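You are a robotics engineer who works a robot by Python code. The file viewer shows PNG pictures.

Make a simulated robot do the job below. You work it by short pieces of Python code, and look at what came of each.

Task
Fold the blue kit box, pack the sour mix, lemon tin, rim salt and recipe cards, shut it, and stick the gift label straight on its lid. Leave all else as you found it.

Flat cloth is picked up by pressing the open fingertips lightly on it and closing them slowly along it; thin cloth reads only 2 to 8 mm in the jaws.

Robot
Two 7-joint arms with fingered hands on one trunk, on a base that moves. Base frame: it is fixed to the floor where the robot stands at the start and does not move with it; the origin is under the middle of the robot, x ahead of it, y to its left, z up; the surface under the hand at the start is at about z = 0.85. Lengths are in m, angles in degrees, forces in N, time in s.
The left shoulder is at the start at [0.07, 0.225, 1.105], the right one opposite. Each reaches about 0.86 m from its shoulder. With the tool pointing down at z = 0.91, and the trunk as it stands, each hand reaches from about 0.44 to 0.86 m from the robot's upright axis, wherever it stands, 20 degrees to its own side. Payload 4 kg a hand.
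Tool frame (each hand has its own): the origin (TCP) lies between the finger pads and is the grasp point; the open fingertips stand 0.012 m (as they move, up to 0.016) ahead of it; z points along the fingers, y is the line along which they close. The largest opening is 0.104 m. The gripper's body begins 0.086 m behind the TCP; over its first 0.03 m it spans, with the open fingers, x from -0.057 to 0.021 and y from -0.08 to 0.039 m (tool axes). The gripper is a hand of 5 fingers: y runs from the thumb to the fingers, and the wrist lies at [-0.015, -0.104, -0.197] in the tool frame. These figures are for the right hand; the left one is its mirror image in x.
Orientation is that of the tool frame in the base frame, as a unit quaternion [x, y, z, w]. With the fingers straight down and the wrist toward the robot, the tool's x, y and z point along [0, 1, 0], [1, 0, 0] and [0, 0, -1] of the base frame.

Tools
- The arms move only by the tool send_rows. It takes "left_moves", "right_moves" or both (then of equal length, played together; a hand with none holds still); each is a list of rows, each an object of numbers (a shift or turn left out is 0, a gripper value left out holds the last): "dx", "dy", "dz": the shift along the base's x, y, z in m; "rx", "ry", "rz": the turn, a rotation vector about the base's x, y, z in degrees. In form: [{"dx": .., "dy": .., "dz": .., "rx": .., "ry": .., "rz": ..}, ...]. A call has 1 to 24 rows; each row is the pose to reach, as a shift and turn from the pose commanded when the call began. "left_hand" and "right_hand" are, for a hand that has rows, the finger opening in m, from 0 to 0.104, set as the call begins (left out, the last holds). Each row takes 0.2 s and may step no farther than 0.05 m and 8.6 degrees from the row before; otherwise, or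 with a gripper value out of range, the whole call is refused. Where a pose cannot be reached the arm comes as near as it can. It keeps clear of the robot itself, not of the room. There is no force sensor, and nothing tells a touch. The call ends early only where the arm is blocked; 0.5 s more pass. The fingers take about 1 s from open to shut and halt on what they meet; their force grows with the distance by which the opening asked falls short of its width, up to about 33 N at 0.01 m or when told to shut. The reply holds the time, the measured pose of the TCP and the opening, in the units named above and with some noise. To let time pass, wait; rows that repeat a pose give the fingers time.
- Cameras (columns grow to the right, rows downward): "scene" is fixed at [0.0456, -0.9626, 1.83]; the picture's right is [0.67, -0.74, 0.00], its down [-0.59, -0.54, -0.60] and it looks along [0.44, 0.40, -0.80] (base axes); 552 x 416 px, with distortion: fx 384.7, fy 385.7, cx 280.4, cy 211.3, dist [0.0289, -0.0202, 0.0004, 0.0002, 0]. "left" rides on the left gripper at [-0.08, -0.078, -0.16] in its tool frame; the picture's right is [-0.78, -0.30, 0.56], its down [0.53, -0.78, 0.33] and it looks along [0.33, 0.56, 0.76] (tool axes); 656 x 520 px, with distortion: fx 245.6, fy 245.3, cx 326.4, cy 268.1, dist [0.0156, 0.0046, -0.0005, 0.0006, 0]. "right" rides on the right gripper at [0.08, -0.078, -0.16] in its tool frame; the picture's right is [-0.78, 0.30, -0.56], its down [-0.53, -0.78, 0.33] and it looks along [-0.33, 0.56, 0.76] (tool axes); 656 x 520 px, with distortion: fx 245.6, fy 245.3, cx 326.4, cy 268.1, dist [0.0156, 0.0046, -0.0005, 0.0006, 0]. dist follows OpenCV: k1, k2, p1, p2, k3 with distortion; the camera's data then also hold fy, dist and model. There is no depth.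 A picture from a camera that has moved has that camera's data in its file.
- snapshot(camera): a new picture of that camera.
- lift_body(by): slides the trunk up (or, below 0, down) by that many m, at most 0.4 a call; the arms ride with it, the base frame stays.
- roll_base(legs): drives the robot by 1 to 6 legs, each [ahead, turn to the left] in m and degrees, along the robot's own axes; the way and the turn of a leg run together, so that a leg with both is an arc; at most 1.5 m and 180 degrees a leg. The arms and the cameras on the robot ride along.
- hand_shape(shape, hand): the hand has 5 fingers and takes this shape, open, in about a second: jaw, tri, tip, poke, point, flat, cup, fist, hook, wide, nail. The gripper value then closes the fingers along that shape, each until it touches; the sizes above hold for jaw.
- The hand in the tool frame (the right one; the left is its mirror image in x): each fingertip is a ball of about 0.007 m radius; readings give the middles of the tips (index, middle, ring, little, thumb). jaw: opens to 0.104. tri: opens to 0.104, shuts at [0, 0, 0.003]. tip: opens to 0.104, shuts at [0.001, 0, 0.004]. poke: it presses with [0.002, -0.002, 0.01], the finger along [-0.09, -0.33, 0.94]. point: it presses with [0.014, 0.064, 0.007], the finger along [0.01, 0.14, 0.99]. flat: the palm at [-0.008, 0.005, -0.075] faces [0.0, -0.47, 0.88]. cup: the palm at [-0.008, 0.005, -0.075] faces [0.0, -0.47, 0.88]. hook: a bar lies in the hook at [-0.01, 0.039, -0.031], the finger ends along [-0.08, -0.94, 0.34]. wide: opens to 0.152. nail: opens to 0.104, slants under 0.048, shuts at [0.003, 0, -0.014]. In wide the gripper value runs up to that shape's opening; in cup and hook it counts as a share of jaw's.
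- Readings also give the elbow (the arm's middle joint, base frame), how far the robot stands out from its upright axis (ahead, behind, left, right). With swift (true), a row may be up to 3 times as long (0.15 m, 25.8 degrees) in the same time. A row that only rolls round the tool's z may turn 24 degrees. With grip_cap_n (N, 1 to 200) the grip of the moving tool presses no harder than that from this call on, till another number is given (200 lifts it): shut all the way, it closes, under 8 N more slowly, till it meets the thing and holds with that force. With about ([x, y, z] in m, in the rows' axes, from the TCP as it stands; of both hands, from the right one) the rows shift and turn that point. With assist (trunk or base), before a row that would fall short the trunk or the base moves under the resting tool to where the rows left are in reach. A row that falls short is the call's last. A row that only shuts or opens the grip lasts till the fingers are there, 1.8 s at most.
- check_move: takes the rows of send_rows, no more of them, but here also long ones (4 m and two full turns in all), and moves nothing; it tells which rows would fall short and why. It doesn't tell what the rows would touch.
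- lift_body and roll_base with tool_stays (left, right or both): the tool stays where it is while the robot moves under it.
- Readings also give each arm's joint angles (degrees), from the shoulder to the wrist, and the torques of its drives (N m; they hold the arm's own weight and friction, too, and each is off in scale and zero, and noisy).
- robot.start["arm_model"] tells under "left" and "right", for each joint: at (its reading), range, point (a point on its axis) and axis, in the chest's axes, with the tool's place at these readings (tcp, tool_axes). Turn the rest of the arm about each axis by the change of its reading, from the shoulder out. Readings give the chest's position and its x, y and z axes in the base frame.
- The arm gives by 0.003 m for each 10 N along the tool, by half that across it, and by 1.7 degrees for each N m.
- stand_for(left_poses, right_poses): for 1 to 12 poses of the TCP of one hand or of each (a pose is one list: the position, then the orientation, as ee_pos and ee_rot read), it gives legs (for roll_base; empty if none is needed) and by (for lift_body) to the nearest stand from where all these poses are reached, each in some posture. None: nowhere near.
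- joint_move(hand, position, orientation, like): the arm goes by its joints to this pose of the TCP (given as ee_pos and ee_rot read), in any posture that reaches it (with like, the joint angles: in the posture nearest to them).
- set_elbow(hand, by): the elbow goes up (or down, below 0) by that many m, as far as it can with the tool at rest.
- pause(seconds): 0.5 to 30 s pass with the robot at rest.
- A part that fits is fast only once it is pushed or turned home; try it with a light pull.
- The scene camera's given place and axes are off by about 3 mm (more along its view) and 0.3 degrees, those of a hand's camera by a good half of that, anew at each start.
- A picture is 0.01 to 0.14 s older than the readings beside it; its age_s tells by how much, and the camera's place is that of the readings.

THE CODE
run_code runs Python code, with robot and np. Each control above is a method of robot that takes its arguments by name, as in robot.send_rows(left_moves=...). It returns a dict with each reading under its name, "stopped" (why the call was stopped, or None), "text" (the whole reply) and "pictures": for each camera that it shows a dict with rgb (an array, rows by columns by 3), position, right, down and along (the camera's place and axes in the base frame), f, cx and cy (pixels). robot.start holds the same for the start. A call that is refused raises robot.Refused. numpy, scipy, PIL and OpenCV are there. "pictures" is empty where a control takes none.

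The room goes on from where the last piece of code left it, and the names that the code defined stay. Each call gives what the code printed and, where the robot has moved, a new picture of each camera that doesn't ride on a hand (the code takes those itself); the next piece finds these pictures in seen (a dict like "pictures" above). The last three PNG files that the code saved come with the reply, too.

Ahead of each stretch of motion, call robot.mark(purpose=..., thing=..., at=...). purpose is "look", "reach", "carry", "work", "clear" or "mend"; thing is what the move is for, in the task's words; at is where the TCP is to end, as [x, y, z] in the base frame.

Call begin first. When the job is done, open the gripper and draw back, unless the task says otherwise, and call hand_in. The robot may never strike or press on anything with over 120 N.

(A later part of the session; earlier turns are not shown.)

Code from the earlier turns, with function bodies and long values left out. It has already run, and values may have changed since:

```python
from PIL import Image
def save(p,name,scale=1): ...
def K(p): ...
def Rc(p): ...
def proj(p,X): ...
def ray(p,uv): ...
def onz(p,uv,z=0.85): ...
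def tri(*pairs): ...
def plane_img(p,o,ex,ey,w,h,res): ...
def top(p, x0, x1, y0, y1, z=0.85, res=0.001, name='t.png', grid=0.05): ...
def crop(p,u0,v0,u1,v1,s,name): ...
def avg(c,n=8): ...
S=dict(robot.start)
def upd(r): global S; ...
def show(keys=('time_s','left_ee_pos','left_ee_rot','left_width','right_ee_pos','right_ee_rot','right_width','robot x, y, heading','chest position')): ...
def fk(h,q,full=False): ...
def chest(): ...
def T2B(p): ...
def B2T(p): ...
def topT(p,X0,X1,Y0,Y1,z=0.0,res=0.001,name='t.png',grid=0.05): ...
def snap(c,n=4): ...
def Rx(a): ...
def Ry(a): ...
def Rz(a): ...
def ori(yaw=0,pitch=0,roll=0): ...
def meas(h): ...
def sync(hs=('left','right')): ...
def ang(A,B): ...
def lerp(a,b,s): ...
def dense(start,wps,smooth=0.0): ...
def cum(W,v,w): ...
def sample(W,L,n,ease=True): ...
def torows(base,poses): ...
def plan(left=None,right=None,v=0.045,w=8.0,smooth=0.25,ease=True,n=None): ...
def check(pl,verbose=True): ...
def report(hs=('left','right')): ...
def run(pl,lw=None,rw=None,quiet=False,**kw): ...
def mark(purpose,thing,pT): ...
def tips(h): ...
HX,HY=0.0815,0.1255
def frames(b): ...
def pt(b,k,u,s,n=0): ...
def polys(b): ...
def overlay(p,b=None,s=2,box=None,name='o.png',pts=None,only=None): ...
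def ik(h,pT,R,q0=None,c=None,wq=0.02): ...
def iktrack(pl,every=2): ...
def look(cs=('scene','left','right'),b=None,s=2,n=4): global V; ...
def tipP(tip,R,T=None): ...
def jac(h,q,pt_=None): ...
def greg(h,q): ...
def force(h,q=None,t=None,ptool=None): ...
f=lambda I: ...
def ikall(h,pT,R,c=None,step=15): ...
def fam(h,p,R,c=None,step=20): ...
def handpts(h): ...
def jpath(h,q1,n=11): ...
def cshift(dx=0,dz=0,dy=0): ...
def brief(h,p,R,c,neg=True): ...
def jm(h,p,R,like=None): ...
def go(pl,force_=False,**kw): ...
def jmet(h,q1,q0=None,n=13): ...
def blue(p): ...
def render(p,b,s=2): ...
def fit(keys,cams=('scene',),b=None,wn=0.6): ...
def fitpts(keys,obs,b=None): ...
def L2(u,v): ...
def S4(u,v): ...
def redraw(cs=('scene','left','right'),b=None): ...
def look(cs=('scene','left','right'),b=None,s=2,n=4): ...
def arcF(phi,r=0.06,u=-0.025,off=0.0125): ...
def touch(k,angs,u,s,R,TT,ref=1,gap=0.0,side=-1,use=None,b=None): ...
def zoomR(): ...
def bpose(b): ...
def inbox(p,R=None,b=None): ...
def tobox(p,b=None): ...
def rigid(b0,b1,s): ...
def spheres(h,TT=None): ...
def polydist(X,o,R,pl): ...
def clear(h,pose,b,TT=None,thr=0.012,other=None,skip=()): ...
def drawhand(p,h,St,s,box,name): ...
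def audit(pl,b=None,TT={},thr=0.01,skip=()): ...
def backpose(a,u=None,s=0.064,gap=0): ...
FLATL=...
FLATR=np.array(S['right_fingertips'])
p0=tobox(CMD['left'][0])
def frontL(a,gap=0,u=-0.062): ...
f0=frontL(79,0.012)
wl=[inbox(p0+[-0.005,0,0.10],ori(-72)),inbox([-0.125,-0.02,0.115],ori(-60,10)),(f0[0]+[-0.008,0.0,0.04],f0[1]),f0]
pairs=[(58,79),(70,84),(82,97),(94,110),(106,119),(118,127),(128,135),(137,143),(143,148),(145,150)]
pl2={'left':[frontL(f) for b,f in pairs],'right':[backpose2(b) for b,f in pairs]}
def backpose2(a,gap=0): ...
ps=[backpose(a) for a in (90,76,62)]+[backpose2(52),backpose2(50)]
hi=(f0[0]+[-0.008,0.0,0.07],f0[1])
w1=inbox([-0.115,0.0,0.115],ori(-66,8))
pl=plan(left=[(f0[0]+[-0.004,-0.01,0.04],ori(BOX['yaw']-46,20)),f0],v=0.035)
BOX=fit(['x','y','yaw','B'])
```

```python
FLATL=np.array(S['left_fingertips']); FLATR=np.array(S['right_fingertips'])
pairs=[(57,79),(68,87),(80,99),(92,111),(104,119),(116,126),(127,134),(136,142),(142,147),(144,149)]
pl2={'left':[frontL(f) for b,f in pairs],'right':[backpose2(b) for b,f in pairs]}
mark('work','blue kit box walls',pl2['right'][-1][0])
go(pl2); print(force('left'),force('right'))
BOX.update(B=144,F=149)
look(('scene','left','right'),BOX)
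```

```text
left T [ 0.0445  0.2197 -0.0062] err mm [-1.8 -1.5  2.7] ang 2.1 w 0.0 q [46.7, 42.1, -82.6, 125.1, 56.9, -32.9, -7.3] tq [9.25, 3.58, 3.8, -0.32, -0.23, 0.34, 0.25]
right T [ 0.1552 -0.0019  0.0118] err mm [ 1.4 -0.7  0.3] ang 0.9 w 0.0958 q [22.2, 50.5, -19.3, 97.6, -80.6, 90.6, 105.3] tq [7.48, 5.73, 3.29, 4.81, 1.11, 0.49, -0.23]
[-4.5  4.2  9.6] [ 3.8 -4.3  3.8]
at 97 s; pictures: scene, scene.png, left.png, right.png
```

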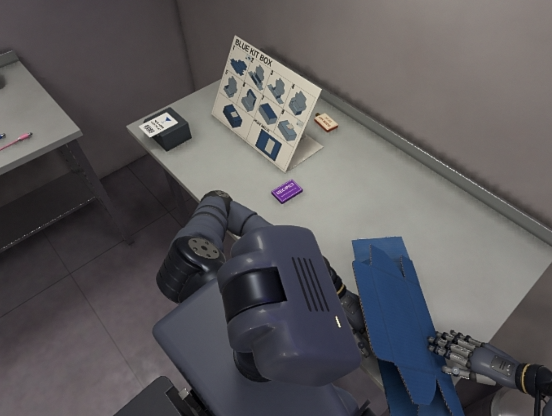

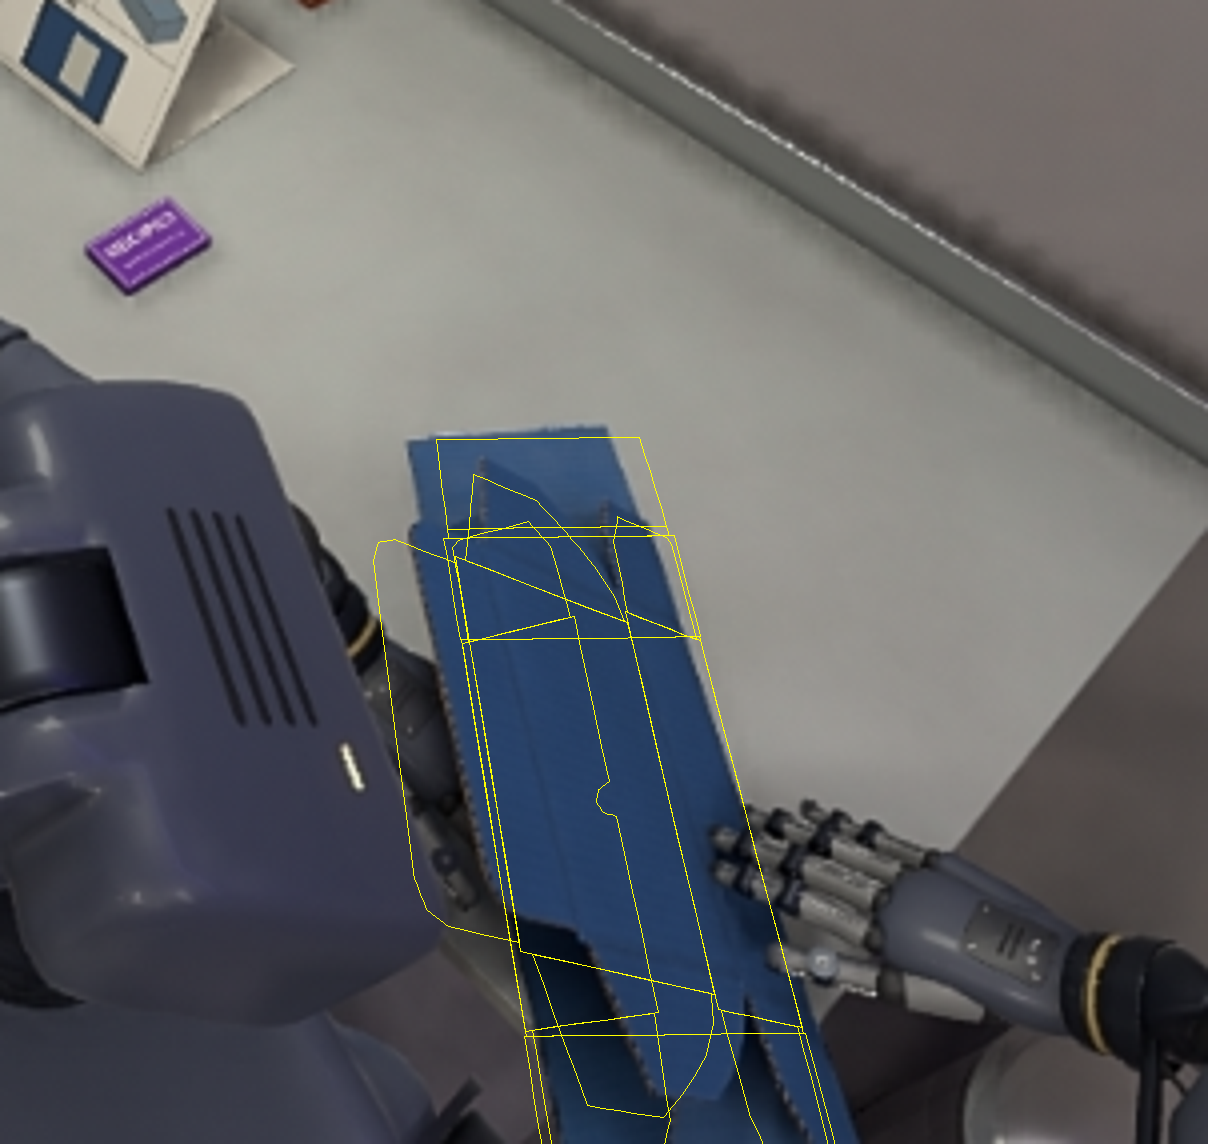

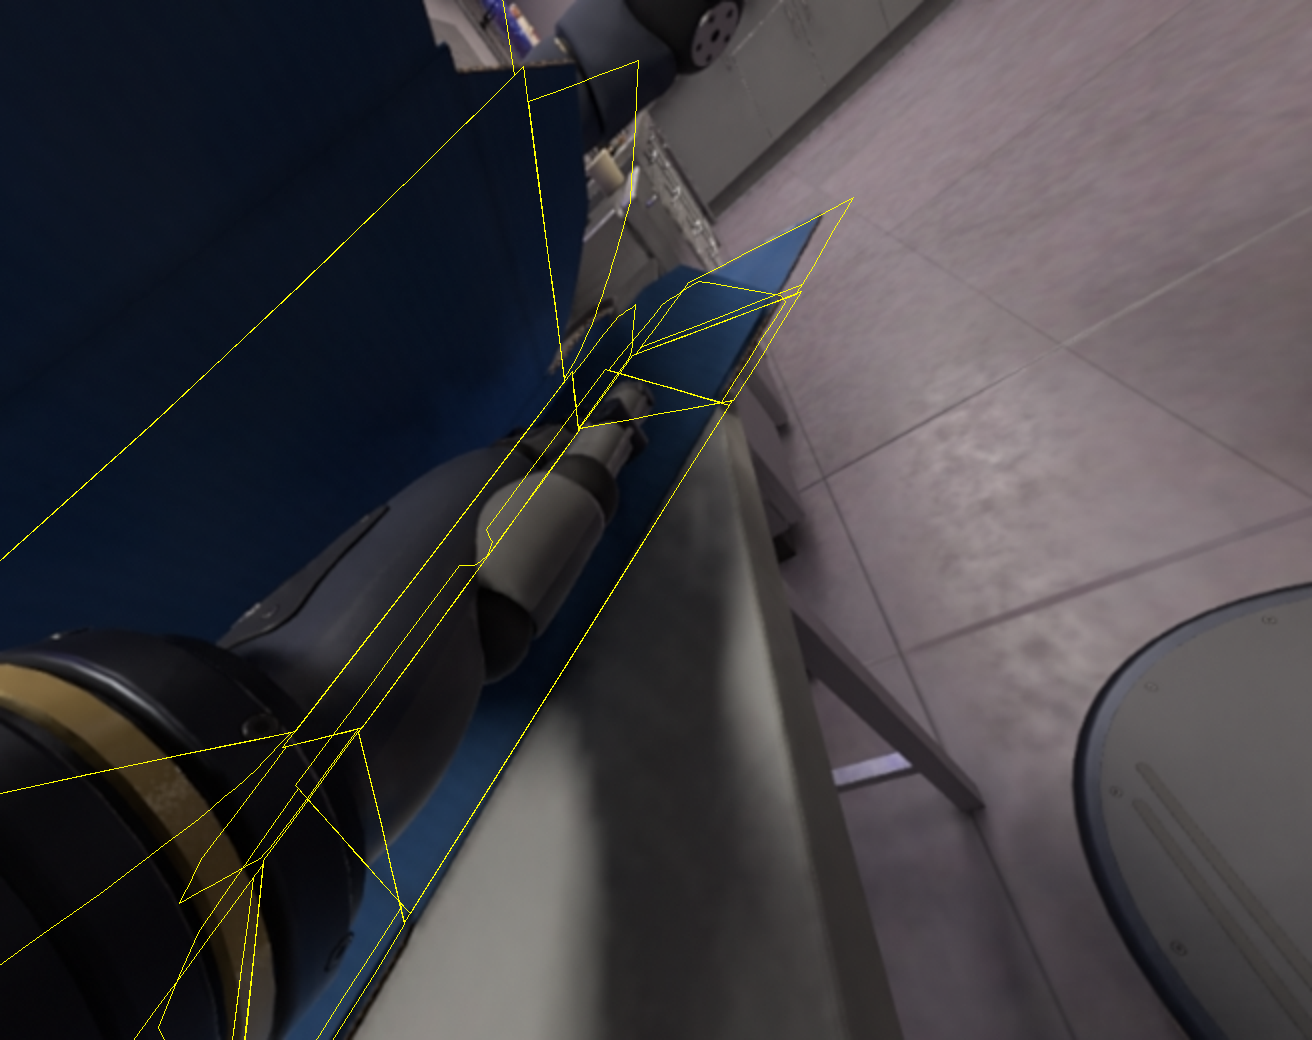

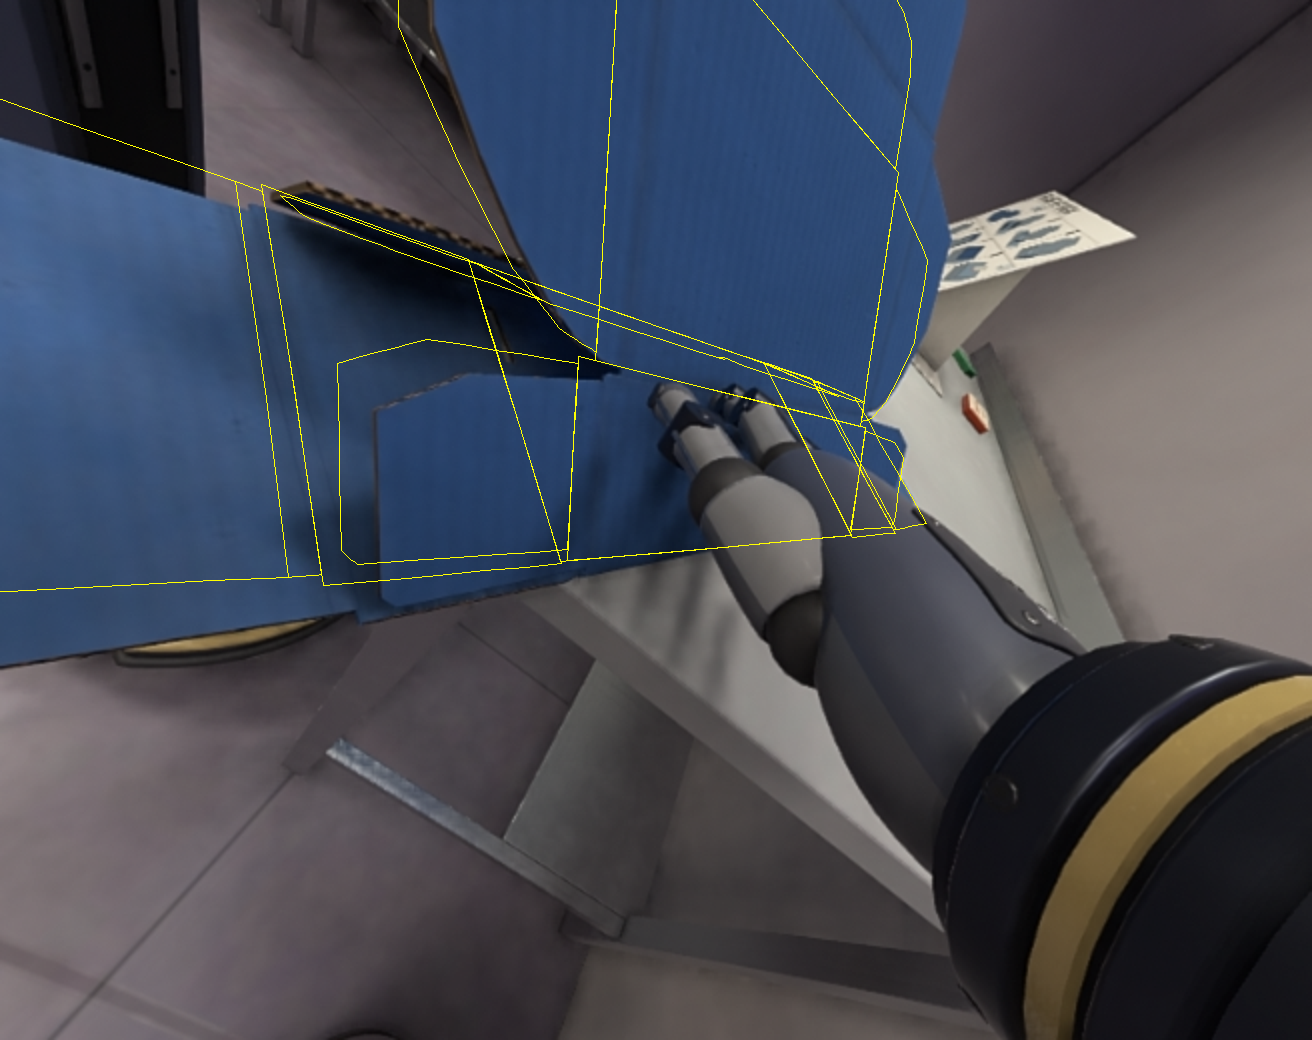

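```python
b=fit(['x','y','yaw','B','F'],('scene','left','right'),b=dict(BOX,B=135,F=138,yaw=-38))
pairs=[(138,143),(124,129),(108,113),(92,97),(78,83),(66,70),(62,66)]
pl2={'left':[frontL(f) for b,f in pairs],'right':[backpose2(b) for b,f in pairs]}
mark('clear','blue kit box walls',pl2['right'][-1][0])
go(pl2)
BOX.update(B=80,F=82,yaw=b['yaw'],x=b['x'],y=b['y'])
look((),BOX); BOX=fit(['x','y','yaw','B','F','L'],('scene','left','right')); redraw()
```

```text
{'x': 0.1343, 'y': 0.1527, 'yaw': -37.3, 'B': 136.2, 'F': 138.1} 12364
left T [-0.016   0.2749 -0.0065] err mm [ 1.2  1.3 -0.4] ang 0.3 w 0.0 q [39.7, 56.4, -84.3, 136.0, 53.2, -26.2, -9.7] tq [7.46, 4.12, 3.27, 4.15, 0.19, 1.1, 0.01]
right T [ 0.2047 -0.0448 -0.0168] err mm [ 0.1 -0.6 -1.7] ang 0.1 w 0.0 q [30.9, 42.9, -19.3, 64.1, -71.1, 101.3, 83.4] tq [11.8, 8.43, 5.1, 4.41, 1.1, 0.03, -0.05]
{'x': 0.1356, 'y': 0.1558, 'yaw': -37.5, 'B': 92.3, 'F': 85.8, 'L': 1.5} 10380
at 100 s; pictures: scene, scene.png, left.png, right.png
```

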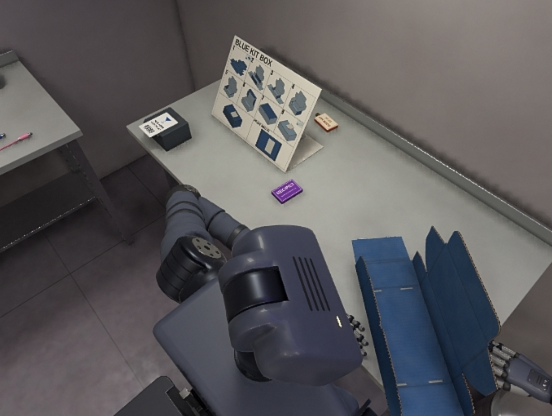

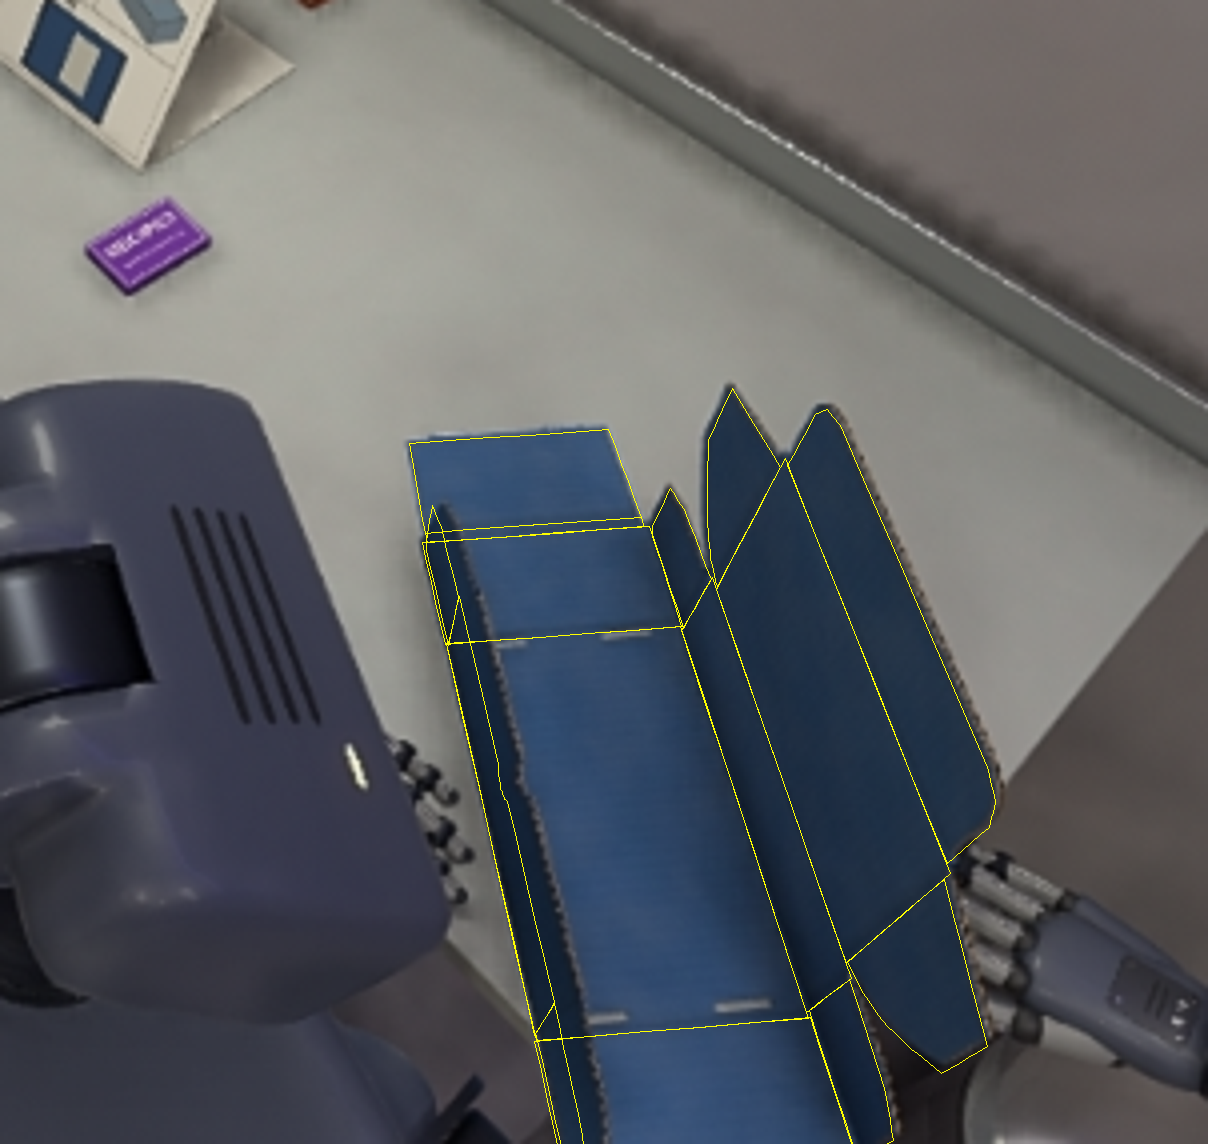

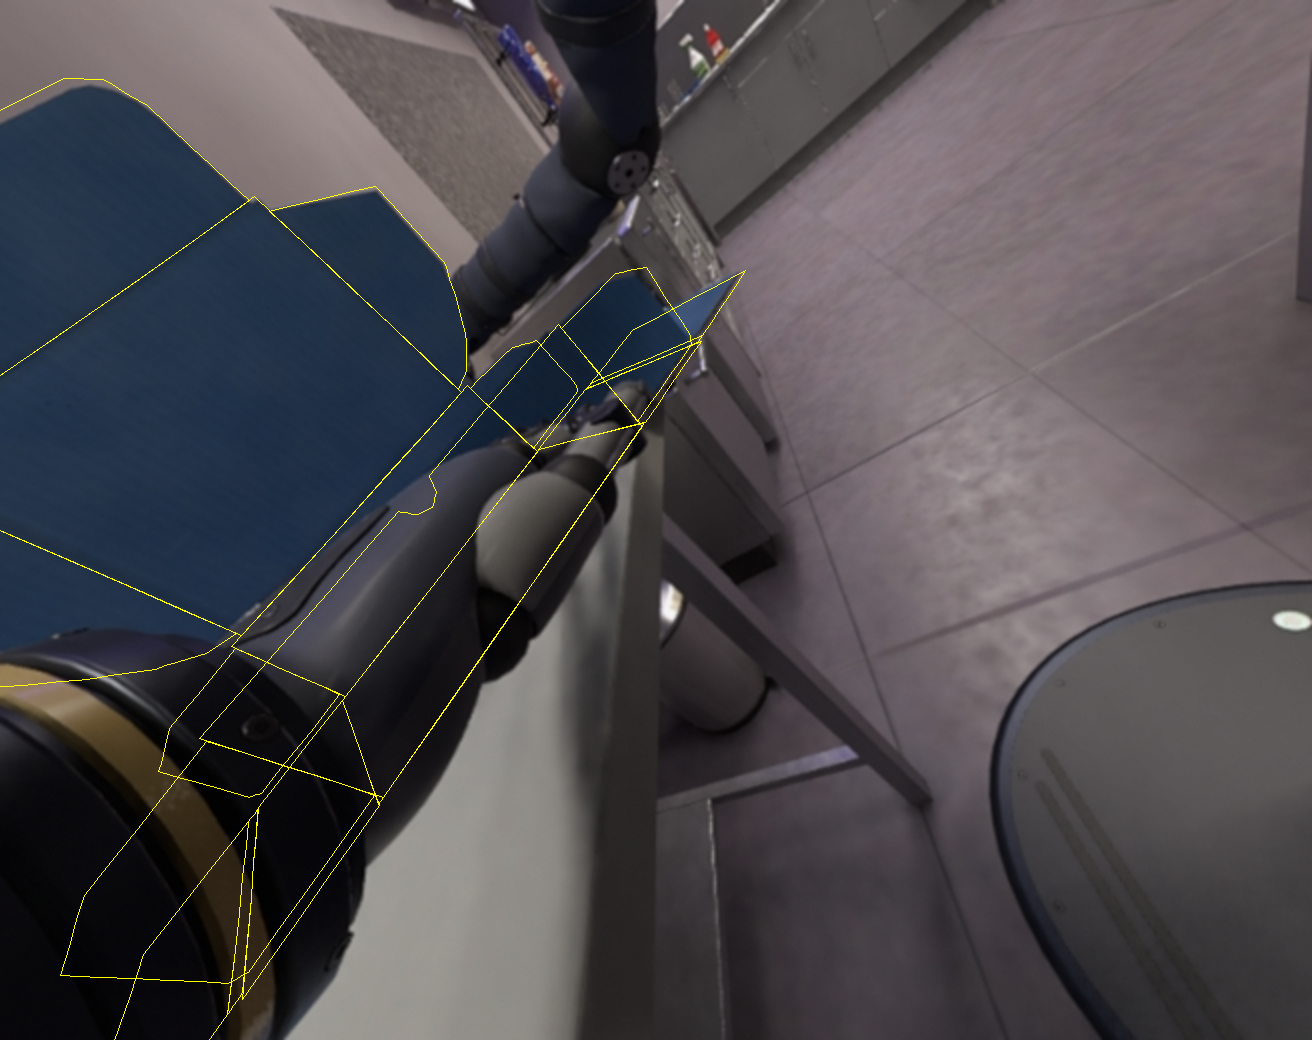

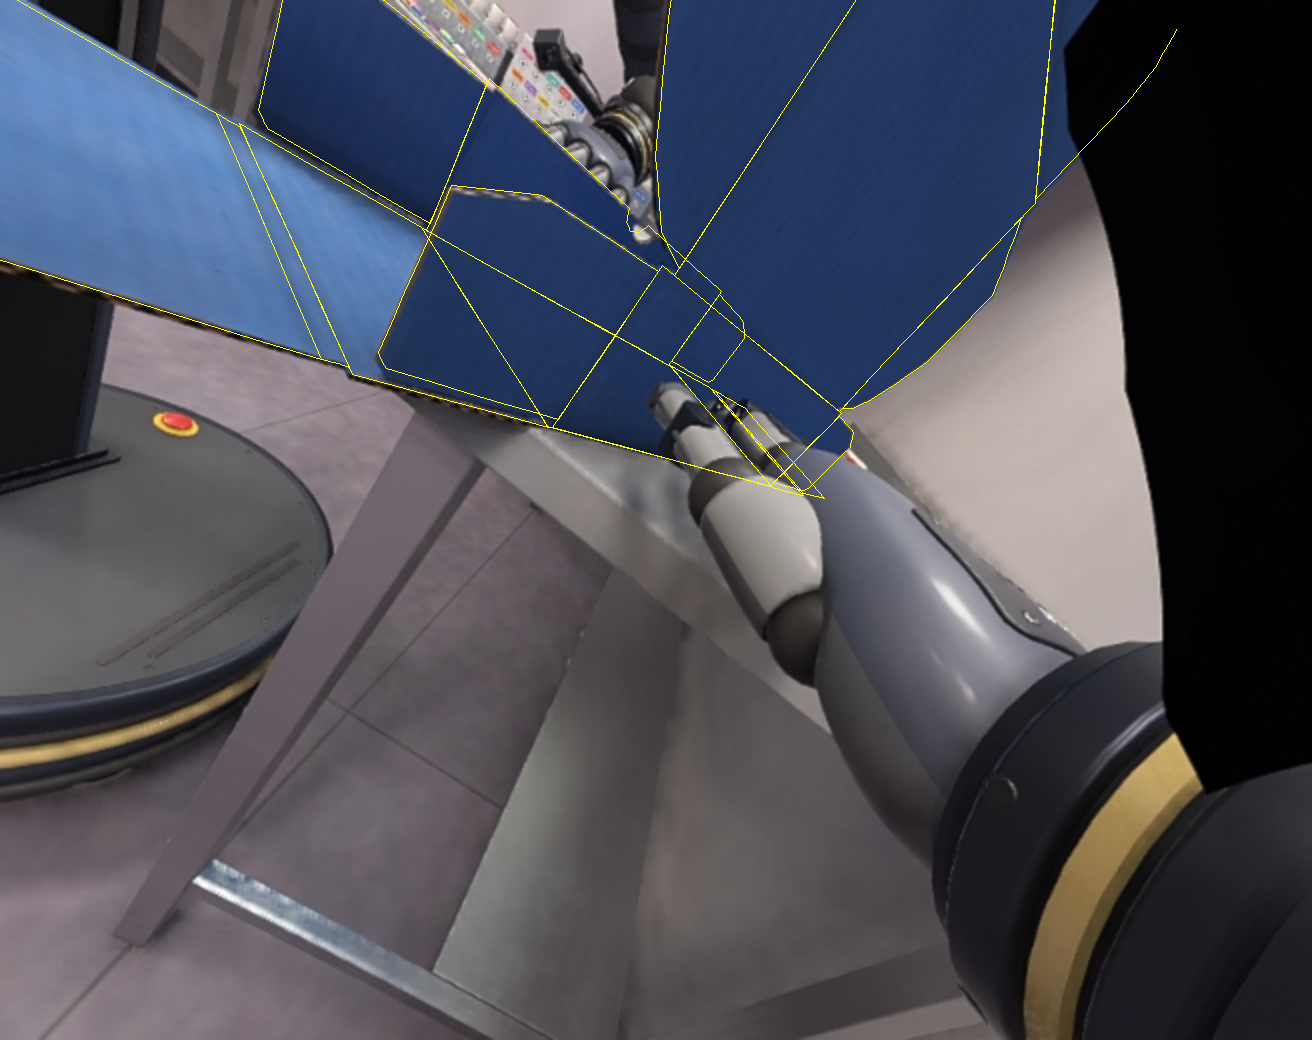

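```python
ims=[overlay(V['scene'],dict(BOX,F=f),6,(340,230,440,416),None,only=('F','FL','FR','base')) for f in (92,98)]
ims.append(overlay(V['scene'],None,6,(340,230,440,416),None))
def strip(ims,name):
    W=sum(i.width for i in ims); im=Image.new('RGB',(W,max(i.height for i in ims))); x=0
    for i in ims: im.paste(i,(x,0)); x+=i.width
    im.save(name)
strip(ims,'c.png')
strip([overlay(V['right'],dict(BOX,F=f),4,(110,0,340,200),None,only=('F','FL','FR','SR')) for f in (92,98)],'c2.png')
```

```text
at 100 s; pictures: c.png, c2.png
```

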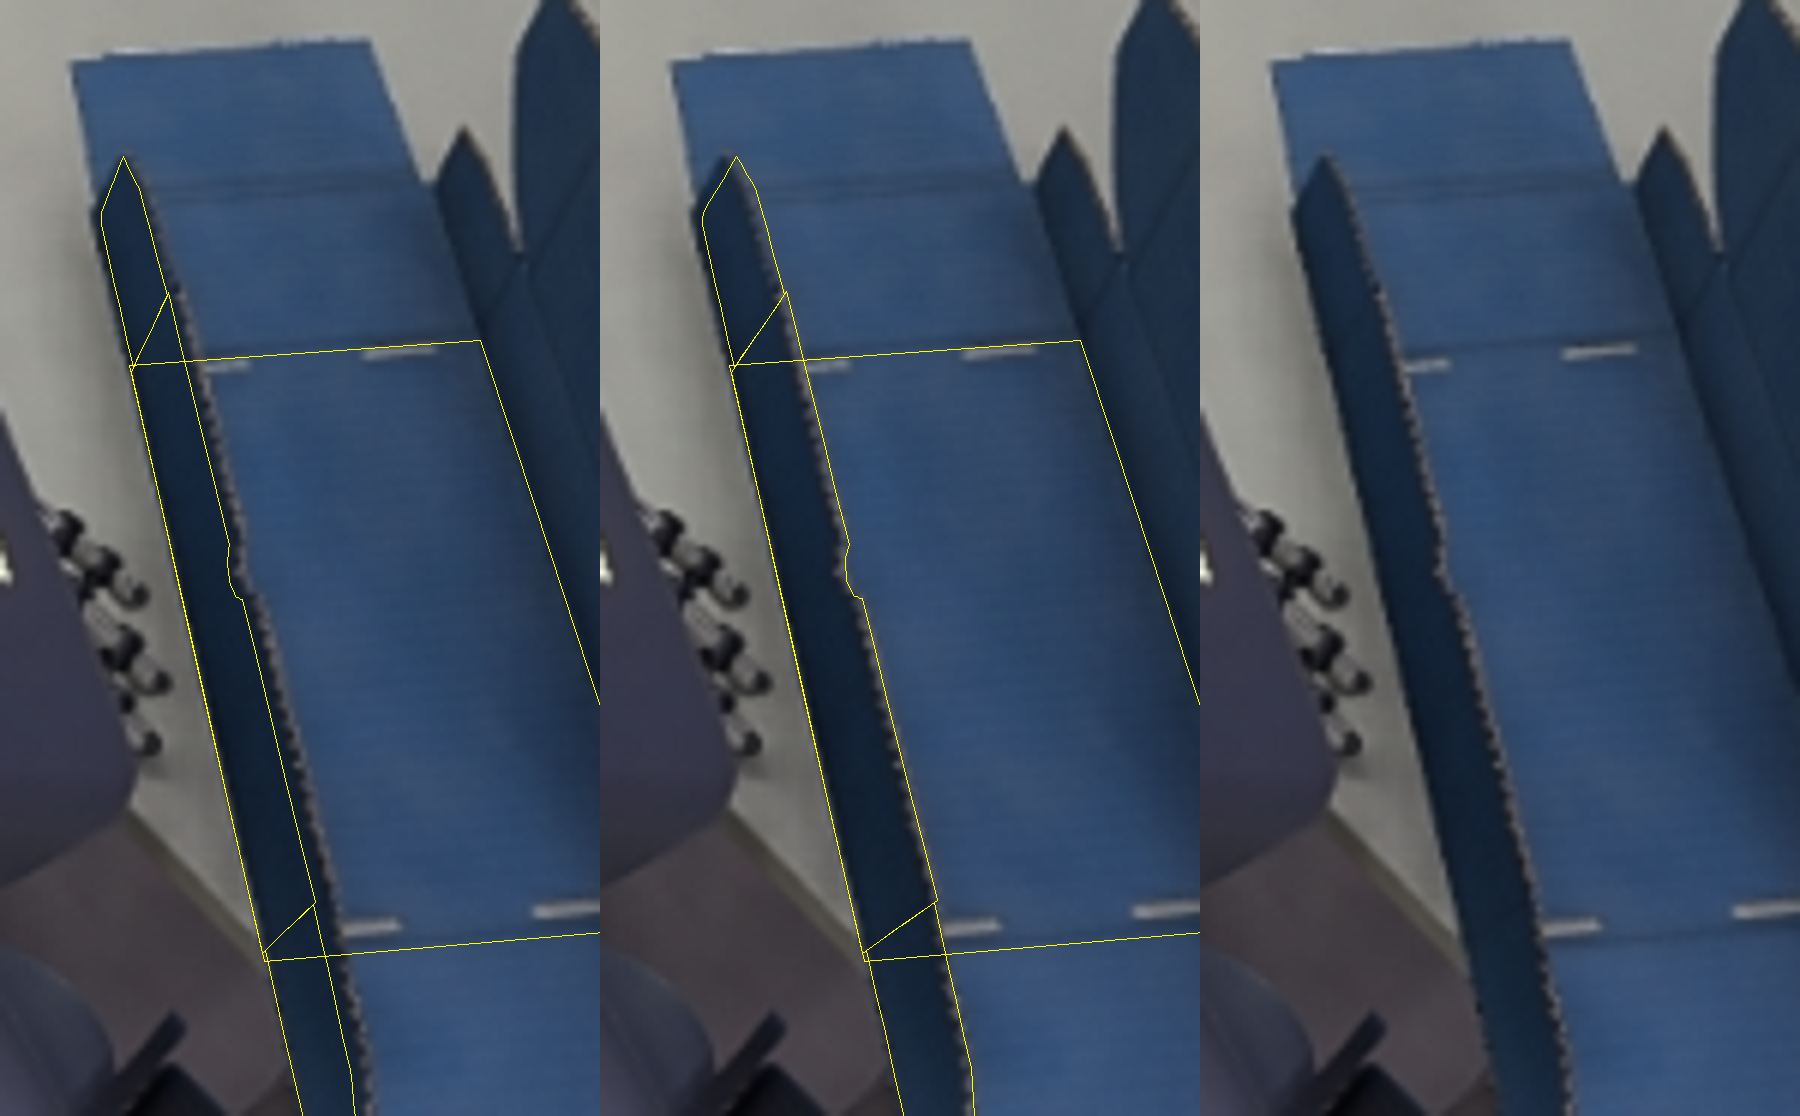

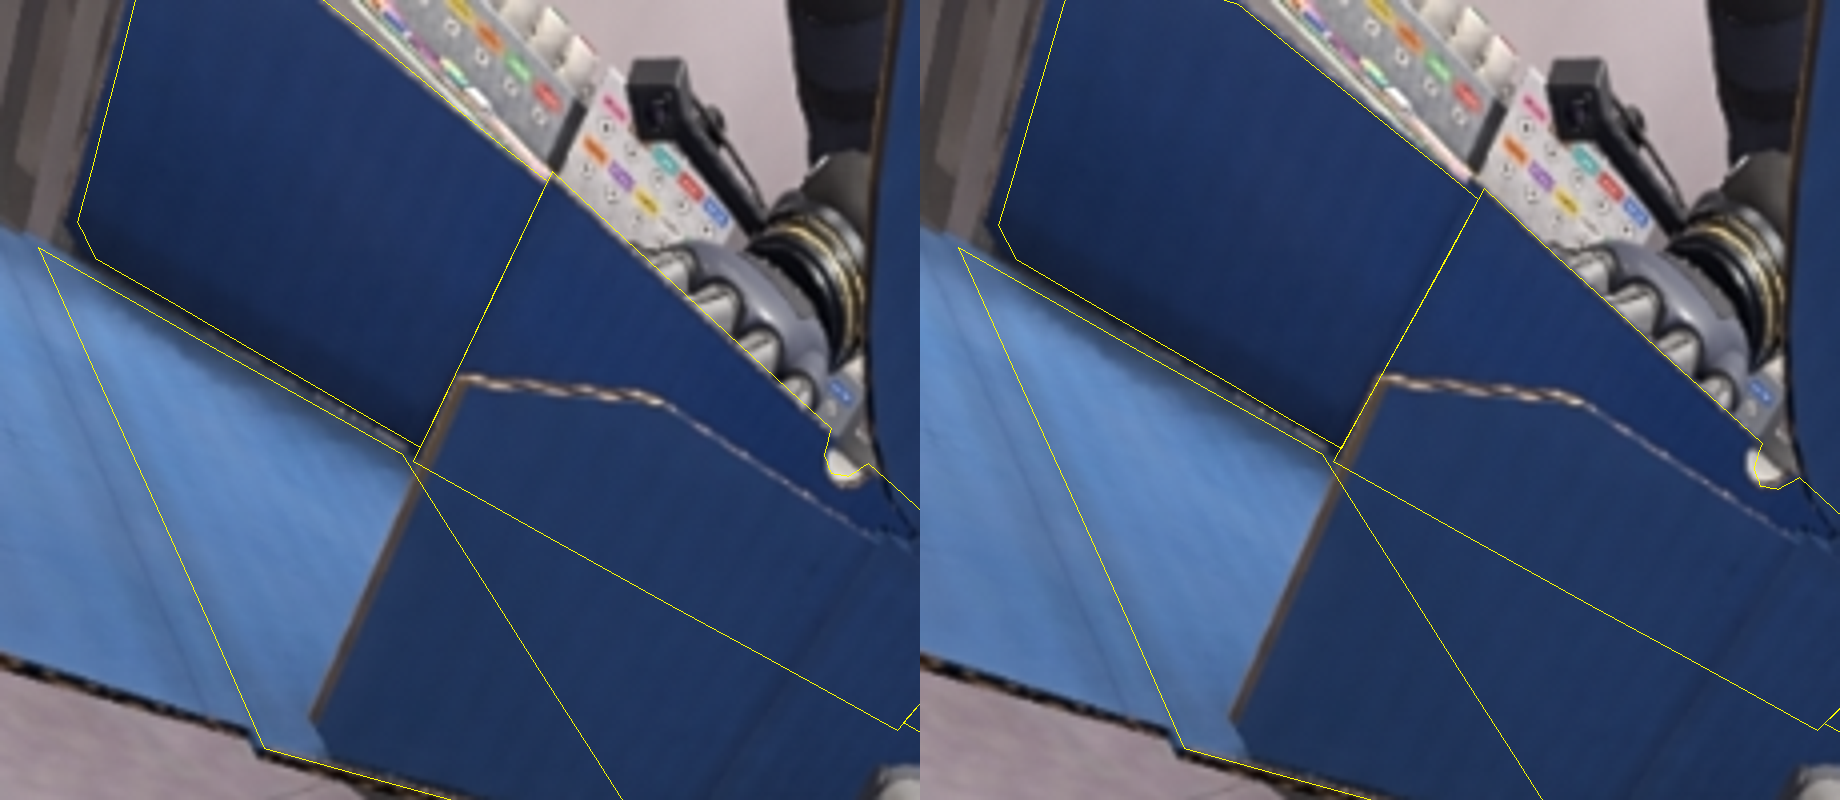

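```python
BOX.update(F=96,B=92,L=1,yaw=-37.3,x=0.136,y=0.155)
def obox(y,p,r=0,b=None): return ori((b or BOX)['yaw']+y,p,r)
def earR(k,a,gap=0,s=None):
    if k=='BR': y=np.interp(a,[0,60,100,140],[132,115,92,72]); p=np.interp(a,[0,60,140],[10,4,-5]); ss=np.interp(a,[0,60,140],[0.068,0.06,0.056])
    else: y=np.interp(a,[0,60,100,140],[55,72,90,108]); p=np.interp(a,[0,60,140],[12,2,-10]); ss=np.interp(a,[0,60,140],[0.045,0.046,0.046])
    return touch(k,{k:a},0.043,ss if s is None else s,obox(y,p),FLATR,gap=gap,use=[0,1,2])
FLATR=np.array(S['right_fingertips']); FLATL=np.array(S['left_fingertips'])
holdL=tipP(inbox([0.005,0.012,0.003]),obox(-80,-30),FLATL[1])
print(clear('left',holdL,BOX,thr=0.04))
for k in ('BR','FR'):
  for a in (0,20,45,70,90,110,125,138):
    b=dict(BOX,BR=90,F=93); b[k]=a; ps=earR(k,a)
    o=[t for t in ikall('right',*ps,cshift(-0.14,0.0)) if t[0][5]>0]; o.sort(key=lambda t:-t[1])
    print(k,a,clear('right',ps,b,FLATR,0.01,(holdL,FLATL)),[(np.round(q).astype(int).tolist(),round(m),round(e[2],2)) for q,m,e in o[:1]])
```

```text
{'base': ('mid', -7), 'F': ('link', 14), 'B': ('link', 26), 'L': ('link', 32), 'T': ('wrist', 32), 'table': ('mid', -4)}
BR 0 {'BR': ('idx', 8)} [([85, 60, -114, 56, -28, 80, 65], 33, np.float64(0.31))]
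BR 20 {'BR': ('mid', 3)} [([65, 70, -81, 74, -47, 74, 82], 41, np.float64(0.28))]
BR 45 {'BR': ('mid', 0)} [([52, 76, -67, 90, -55, 65, 97], 50, np.float64(0.28))]
BR 70 {'BR': ('mid', 0)} [([34, 78, -48, 103, -67, 56, 117], 41, np.float64(0.27))]
BR 90 {'BR': ('mid', 0)} [([95, 82, -117, 114, -73, 38, 138], 30, np.float64(0.33))]
BR 110 {'BR': ('mid', 0)} [([4, 39, 5, 121, -117, 89, 154], 18, np.float64(0.08))]
BR 125 {'BR': ('ring', 0)} [([-46, 121, 14, 125, -115, 16, -149], 19, np.float64(0.44))]
BR 138 {'B': ('lit', 9), 'BR': ('ring', 0)} [([78, 76, -96, 127, -117, 47, -155], 17, np.float64(0.31))]
FR 0 {'FR': ('ring', -2)} []
FR 20 {'FR': ('ring', -2)} []
FR 45 {'FR': ('ring', -2)} []
FR 70 {'FR': ('mid', -1)} [([-7, 9, 23, 140, -136, 106, 147], 4, np.float64(0.01))]
FR 90 {'FR': ('mid', 0)} [([-37, 118, 0, 134, -128, 14, -145], 10, np.float64(0.44))]
FR 110 {'FR': ('mid', 1), 'BR': ('link', 0)} [([4, 37, 4, 127, -117, 97, 153], 17, np.float64(0.07))]
FR 125 {'FR': ('idx', 2), 'BR': ('lit', -6)} [([12, 49, -9, 123, -108, 89, 153], 19, np.float64(0.13))]
FR 138 {'FR': ('idx', 2), 'BR': ('link', -4)} [([19, 48, -14, 119, -107, 92, 149], 23, np.float64(0.13))]
at 100 s; pictures: none, as the robot has not moved
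```

```python
def jaw(h,w):
    a=w/2+0.0072; T=np.array([[0.0056,a,0.0038],[-0.011,a,0.0043],[-0.027,a+0.001,0.0],[-0.043,a+0.002,-0.0124 if w<0.08 else -0.019],[0,-a-0.001,0.0027]])
    return T*[1 if h=='right' else -1,1,1]
def earR(k,a,gap=0,s=None):
    if k=='BR': y=np.interp(a,[0,60,100,140],[132,115,95,78]); p=np.interp(a,[0,60,140],[14,10,4]); ss=np.interp(a,[0,60,140],[0.066,0.06,0.057])
    else: y=np.interp(a,[0,60,100,140],[58,75,92,108]); p=np.interp(a,[0,60,140],[18,10,0]); ss=np.interp(a,[0,60,140],[0.058,0.05,0.044])
    return touch(k,{k:a},0.045,ss if s is None else s,obox(y,p),FLATR,gap=gap,use=[0,1,2,3])
def sidepose(k,Sa,Pa,pitch,w,r=0.058,gap=0,u=-0.008,b=None):
    h='right' if k=='R' else 'left'
    return touch('I'+k,{'S'+k:Sa,'P'+k:Pa,'I'+k:Pa},u+0.011,r,obox(90 if k=='R' else -90,pitch,0,b),jaw(h,w),gap=gap,use=[0,1],b=b)
ROLL=[(0,0,72,0.075),(10,4,68,0.075),(22,9,62,0.075),(36,14,56,0.075),(50,20,50,0.075),(64,26,44,0.075),(78,32,39,0.075),(88,38,35,0.075),(90,45,30,0.075),(90,57,15,0.066),(90,68,3,0.054),(90,80,-3,0.03),(90,90,0,0.01)]
for Sa,Pa,pi,w in ROLL:
    b=dict(BOX,BR=90,FR=90,F=92,SR=Sa,PR=Pa,IR=Pa); ps=sidepose('R',Sa,Pa,pi,w)
    print(Sa,Pa,np.round(tobox(ps[0]+jaw('right',w)[[1,4]]@ps[1].T)[:,1:]+[HY,0],3).tolist(),clear('right',ps,b,jaw('right',w),0.008,(holdL,FLATL)))
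RP=[earR(k,a) for k in ('BR','FR') for a in (0,70,130)]+[sidepose('R',*ROLL[i]) for i in (0,4,8,10,12)]
def score(h,poses,c,neg):
    ms=[]
    for ps in poses:
        o=[t[1] for t in ikall(h,*ps,c,20) if (t[0][5]<0)==neg and t[2][2]>0.09 and t[0][2]<30 and (neg or t[0][6]>-120)]
        ms.append(round(max(o)) if o else -1)
    return ms
def cstand(dx,dz,dh):
    cp,C=cshift(dx,dz); return cp,C@Rz(dh)
for dx in (-0.1,-0.18):
  for dz in (0.0,0.1):
    for dh in (0,-20):
        c=cstand(dx,dz,dh); print(dx,dz,dh,score('right',RP,c,False),score('left',[holdL],c,True))
```

```text
0 0 [[-0.144, -0.007], [-0.173, -0.092]] {'IR': ('link', -9)}
10 4 [[-0.142, 0.027], [-0.178, -0.056]] {'IR': ('link', -10)}
22 9 [[-0.129, 0.066], [-0.173, -0.013]] {'IR': ('link', -8)}
36 14 [[-0.101, 0.102], [-0.153, 0.028]] {'IR': ('link', -4)}
50 20 [[-0.062, 0.127], [-0.121, 0.059]] {'IR': ('mid', 0)}
64 26 [[-0.017, 0.136], [-0.083, 0.074]] {'IR': ('mid', 0)}
78 32 [[0.027, 0.128], [-0.045, 0.073]] {'IR': ('mid', 0)}
88 38 [[0.055, 0.111], [-0.02, 0.06]] {'IR': ('mid', 0)}
90 45 [[0.063, 0.094], [-0.016, 0.05]] {'SR': ('thumb', 7), 'IR': ('mid', 0)}
90 57 [[0.063, 0.069], [-0.016, 0.049]] {'IR': ('mid', 0)}
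90 68 [[0.053, 0.047], [-0.016, 0.045]] {'SR': ('link', 7), 'IR': ('mid', 0)}
90 80 [[0.035, 0.03], [-0.01, 0.034]] {'FR': ('link', 4), 'BR': ('link', 8), 'SR': ('link', -1), 'PR': ('link', -1), 'IR': ('mid', 0)}
90 90 [[0.016, 0.022], [-0.009, 0.024]] {'FR': ('thumb', 4), 'BR': ('mid', 5), 'SR': ('thumb', 1), 'PR': ('link', 5), 'IR': ('mid', 0)}
-0.1 0.0 0 [34, 37, 12, -1, -1, 17, 35, 22, 17, 5, 6] [28]
-0.1 0.0 -20 [25, 51, 6, -1, 5, 28, 39, 31, 32, 6, 5] [41]
-0.1 0.1 0 [35, 48, 25, 9, 16, 28, 19, 36, 29, 26, 27] [25]
-0.1 0.1 -20 [-1, 62, 31, 12, 25, 38, 20, 45, 42, 25, 24] [47]
-0.18 0.0 0 [23, 52, 12, -1, 13, 31, 37, 32, 29, 9, 11] [9]
-0.18 0.0 -20 [-1, 53, 18, -1, 4, 37, 38, 45, 46, 19, 21] [39]
-0.18 0.1 0 [-1, 63, 31, 12, 26, 41, 17, 46, 43, 28, 30] [-1]
-0.18 0.1 -20 [-1, 56, 30, 17, 33, 45, -1, 58, 56, 29, 30] [47]
at 100 s; pictures: none, as the robot has not moved
```

```python
mark('reach','blue kit box corner ear',earR('BR',0,0.012)[0])
upd(robot.lift_body(by=0.10)); sync()
hov=(holdL[0]+[0,0,0.06],holdL[1])
e0=earR('BR',0,0.012)
pl=plan(left=[tipP(inbox([-0.04,0.0,0.14]),obox(-66,-10),FLATL[1]),hov],right=[(e0[0]+[0.03,0.0,0.04],e0[1]),e0])
audit(pl); go(pl)
upd(robot.roll_base(legs=[[-0.12,-6]],tool_stays='both')); report(); sync()
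print(B2T(S['robot x, y, heading'][:2]+[0.85]),S['robot x, y, heading'],S['chest position'])
look((),BOX); redraw()
```

```text
left T [0.1837 0.2562 0.1005] err mm [0.3 0.  0.5] ang 0.2 w 0.0 q [78.9, 12.5, -94.9, 89.2, 83.7, -77.2, -41.6] tq [16.74, 0.24, 6.93, 0.33, 0.34, 0.39, 0.1]
right T [ 0.1061 -0.1597  0.0031] err mm [-0.4 -0.1 -0.7] ang 0.6 w 0.0 q [6.1, 55.7, -10.0, 70.5, -72.7, 93.0, 70.8] tq [7.57, 13.06, 5.58, 3.54, 0.97, 0.4, -0.01]
left T [0.1854 0.2542 0.1011] err mm [ 2.  -1.9  1.1] ang 0.7 w 0.0 q [79.3, 11.3, -91.6, 63.5, 88.5, -78.1, -61.2] tq [18.18, 0.86, 5.18, -0.02, 0.29, 0.21, 0.08]
right T [ 0.1053 -0.161   0.0037] err mm [-1.2 -1.4 -0.1] ang 0.3 w 0.0 q [60.2, 28.2, -29.7, 5.2, -97.7, 101.6, 48.6] tq [15.83, 4.31, 1.22, 4.27, 0.79, 0.64, -0.02]
[-0.39873506  0.25211412  0.        ] [-0.0108, -0.8121, -10.5] [-0.0111, -0.8098, 1.2814]
at 108 s; pictures: scene, scene.png, left.png, right.png
```

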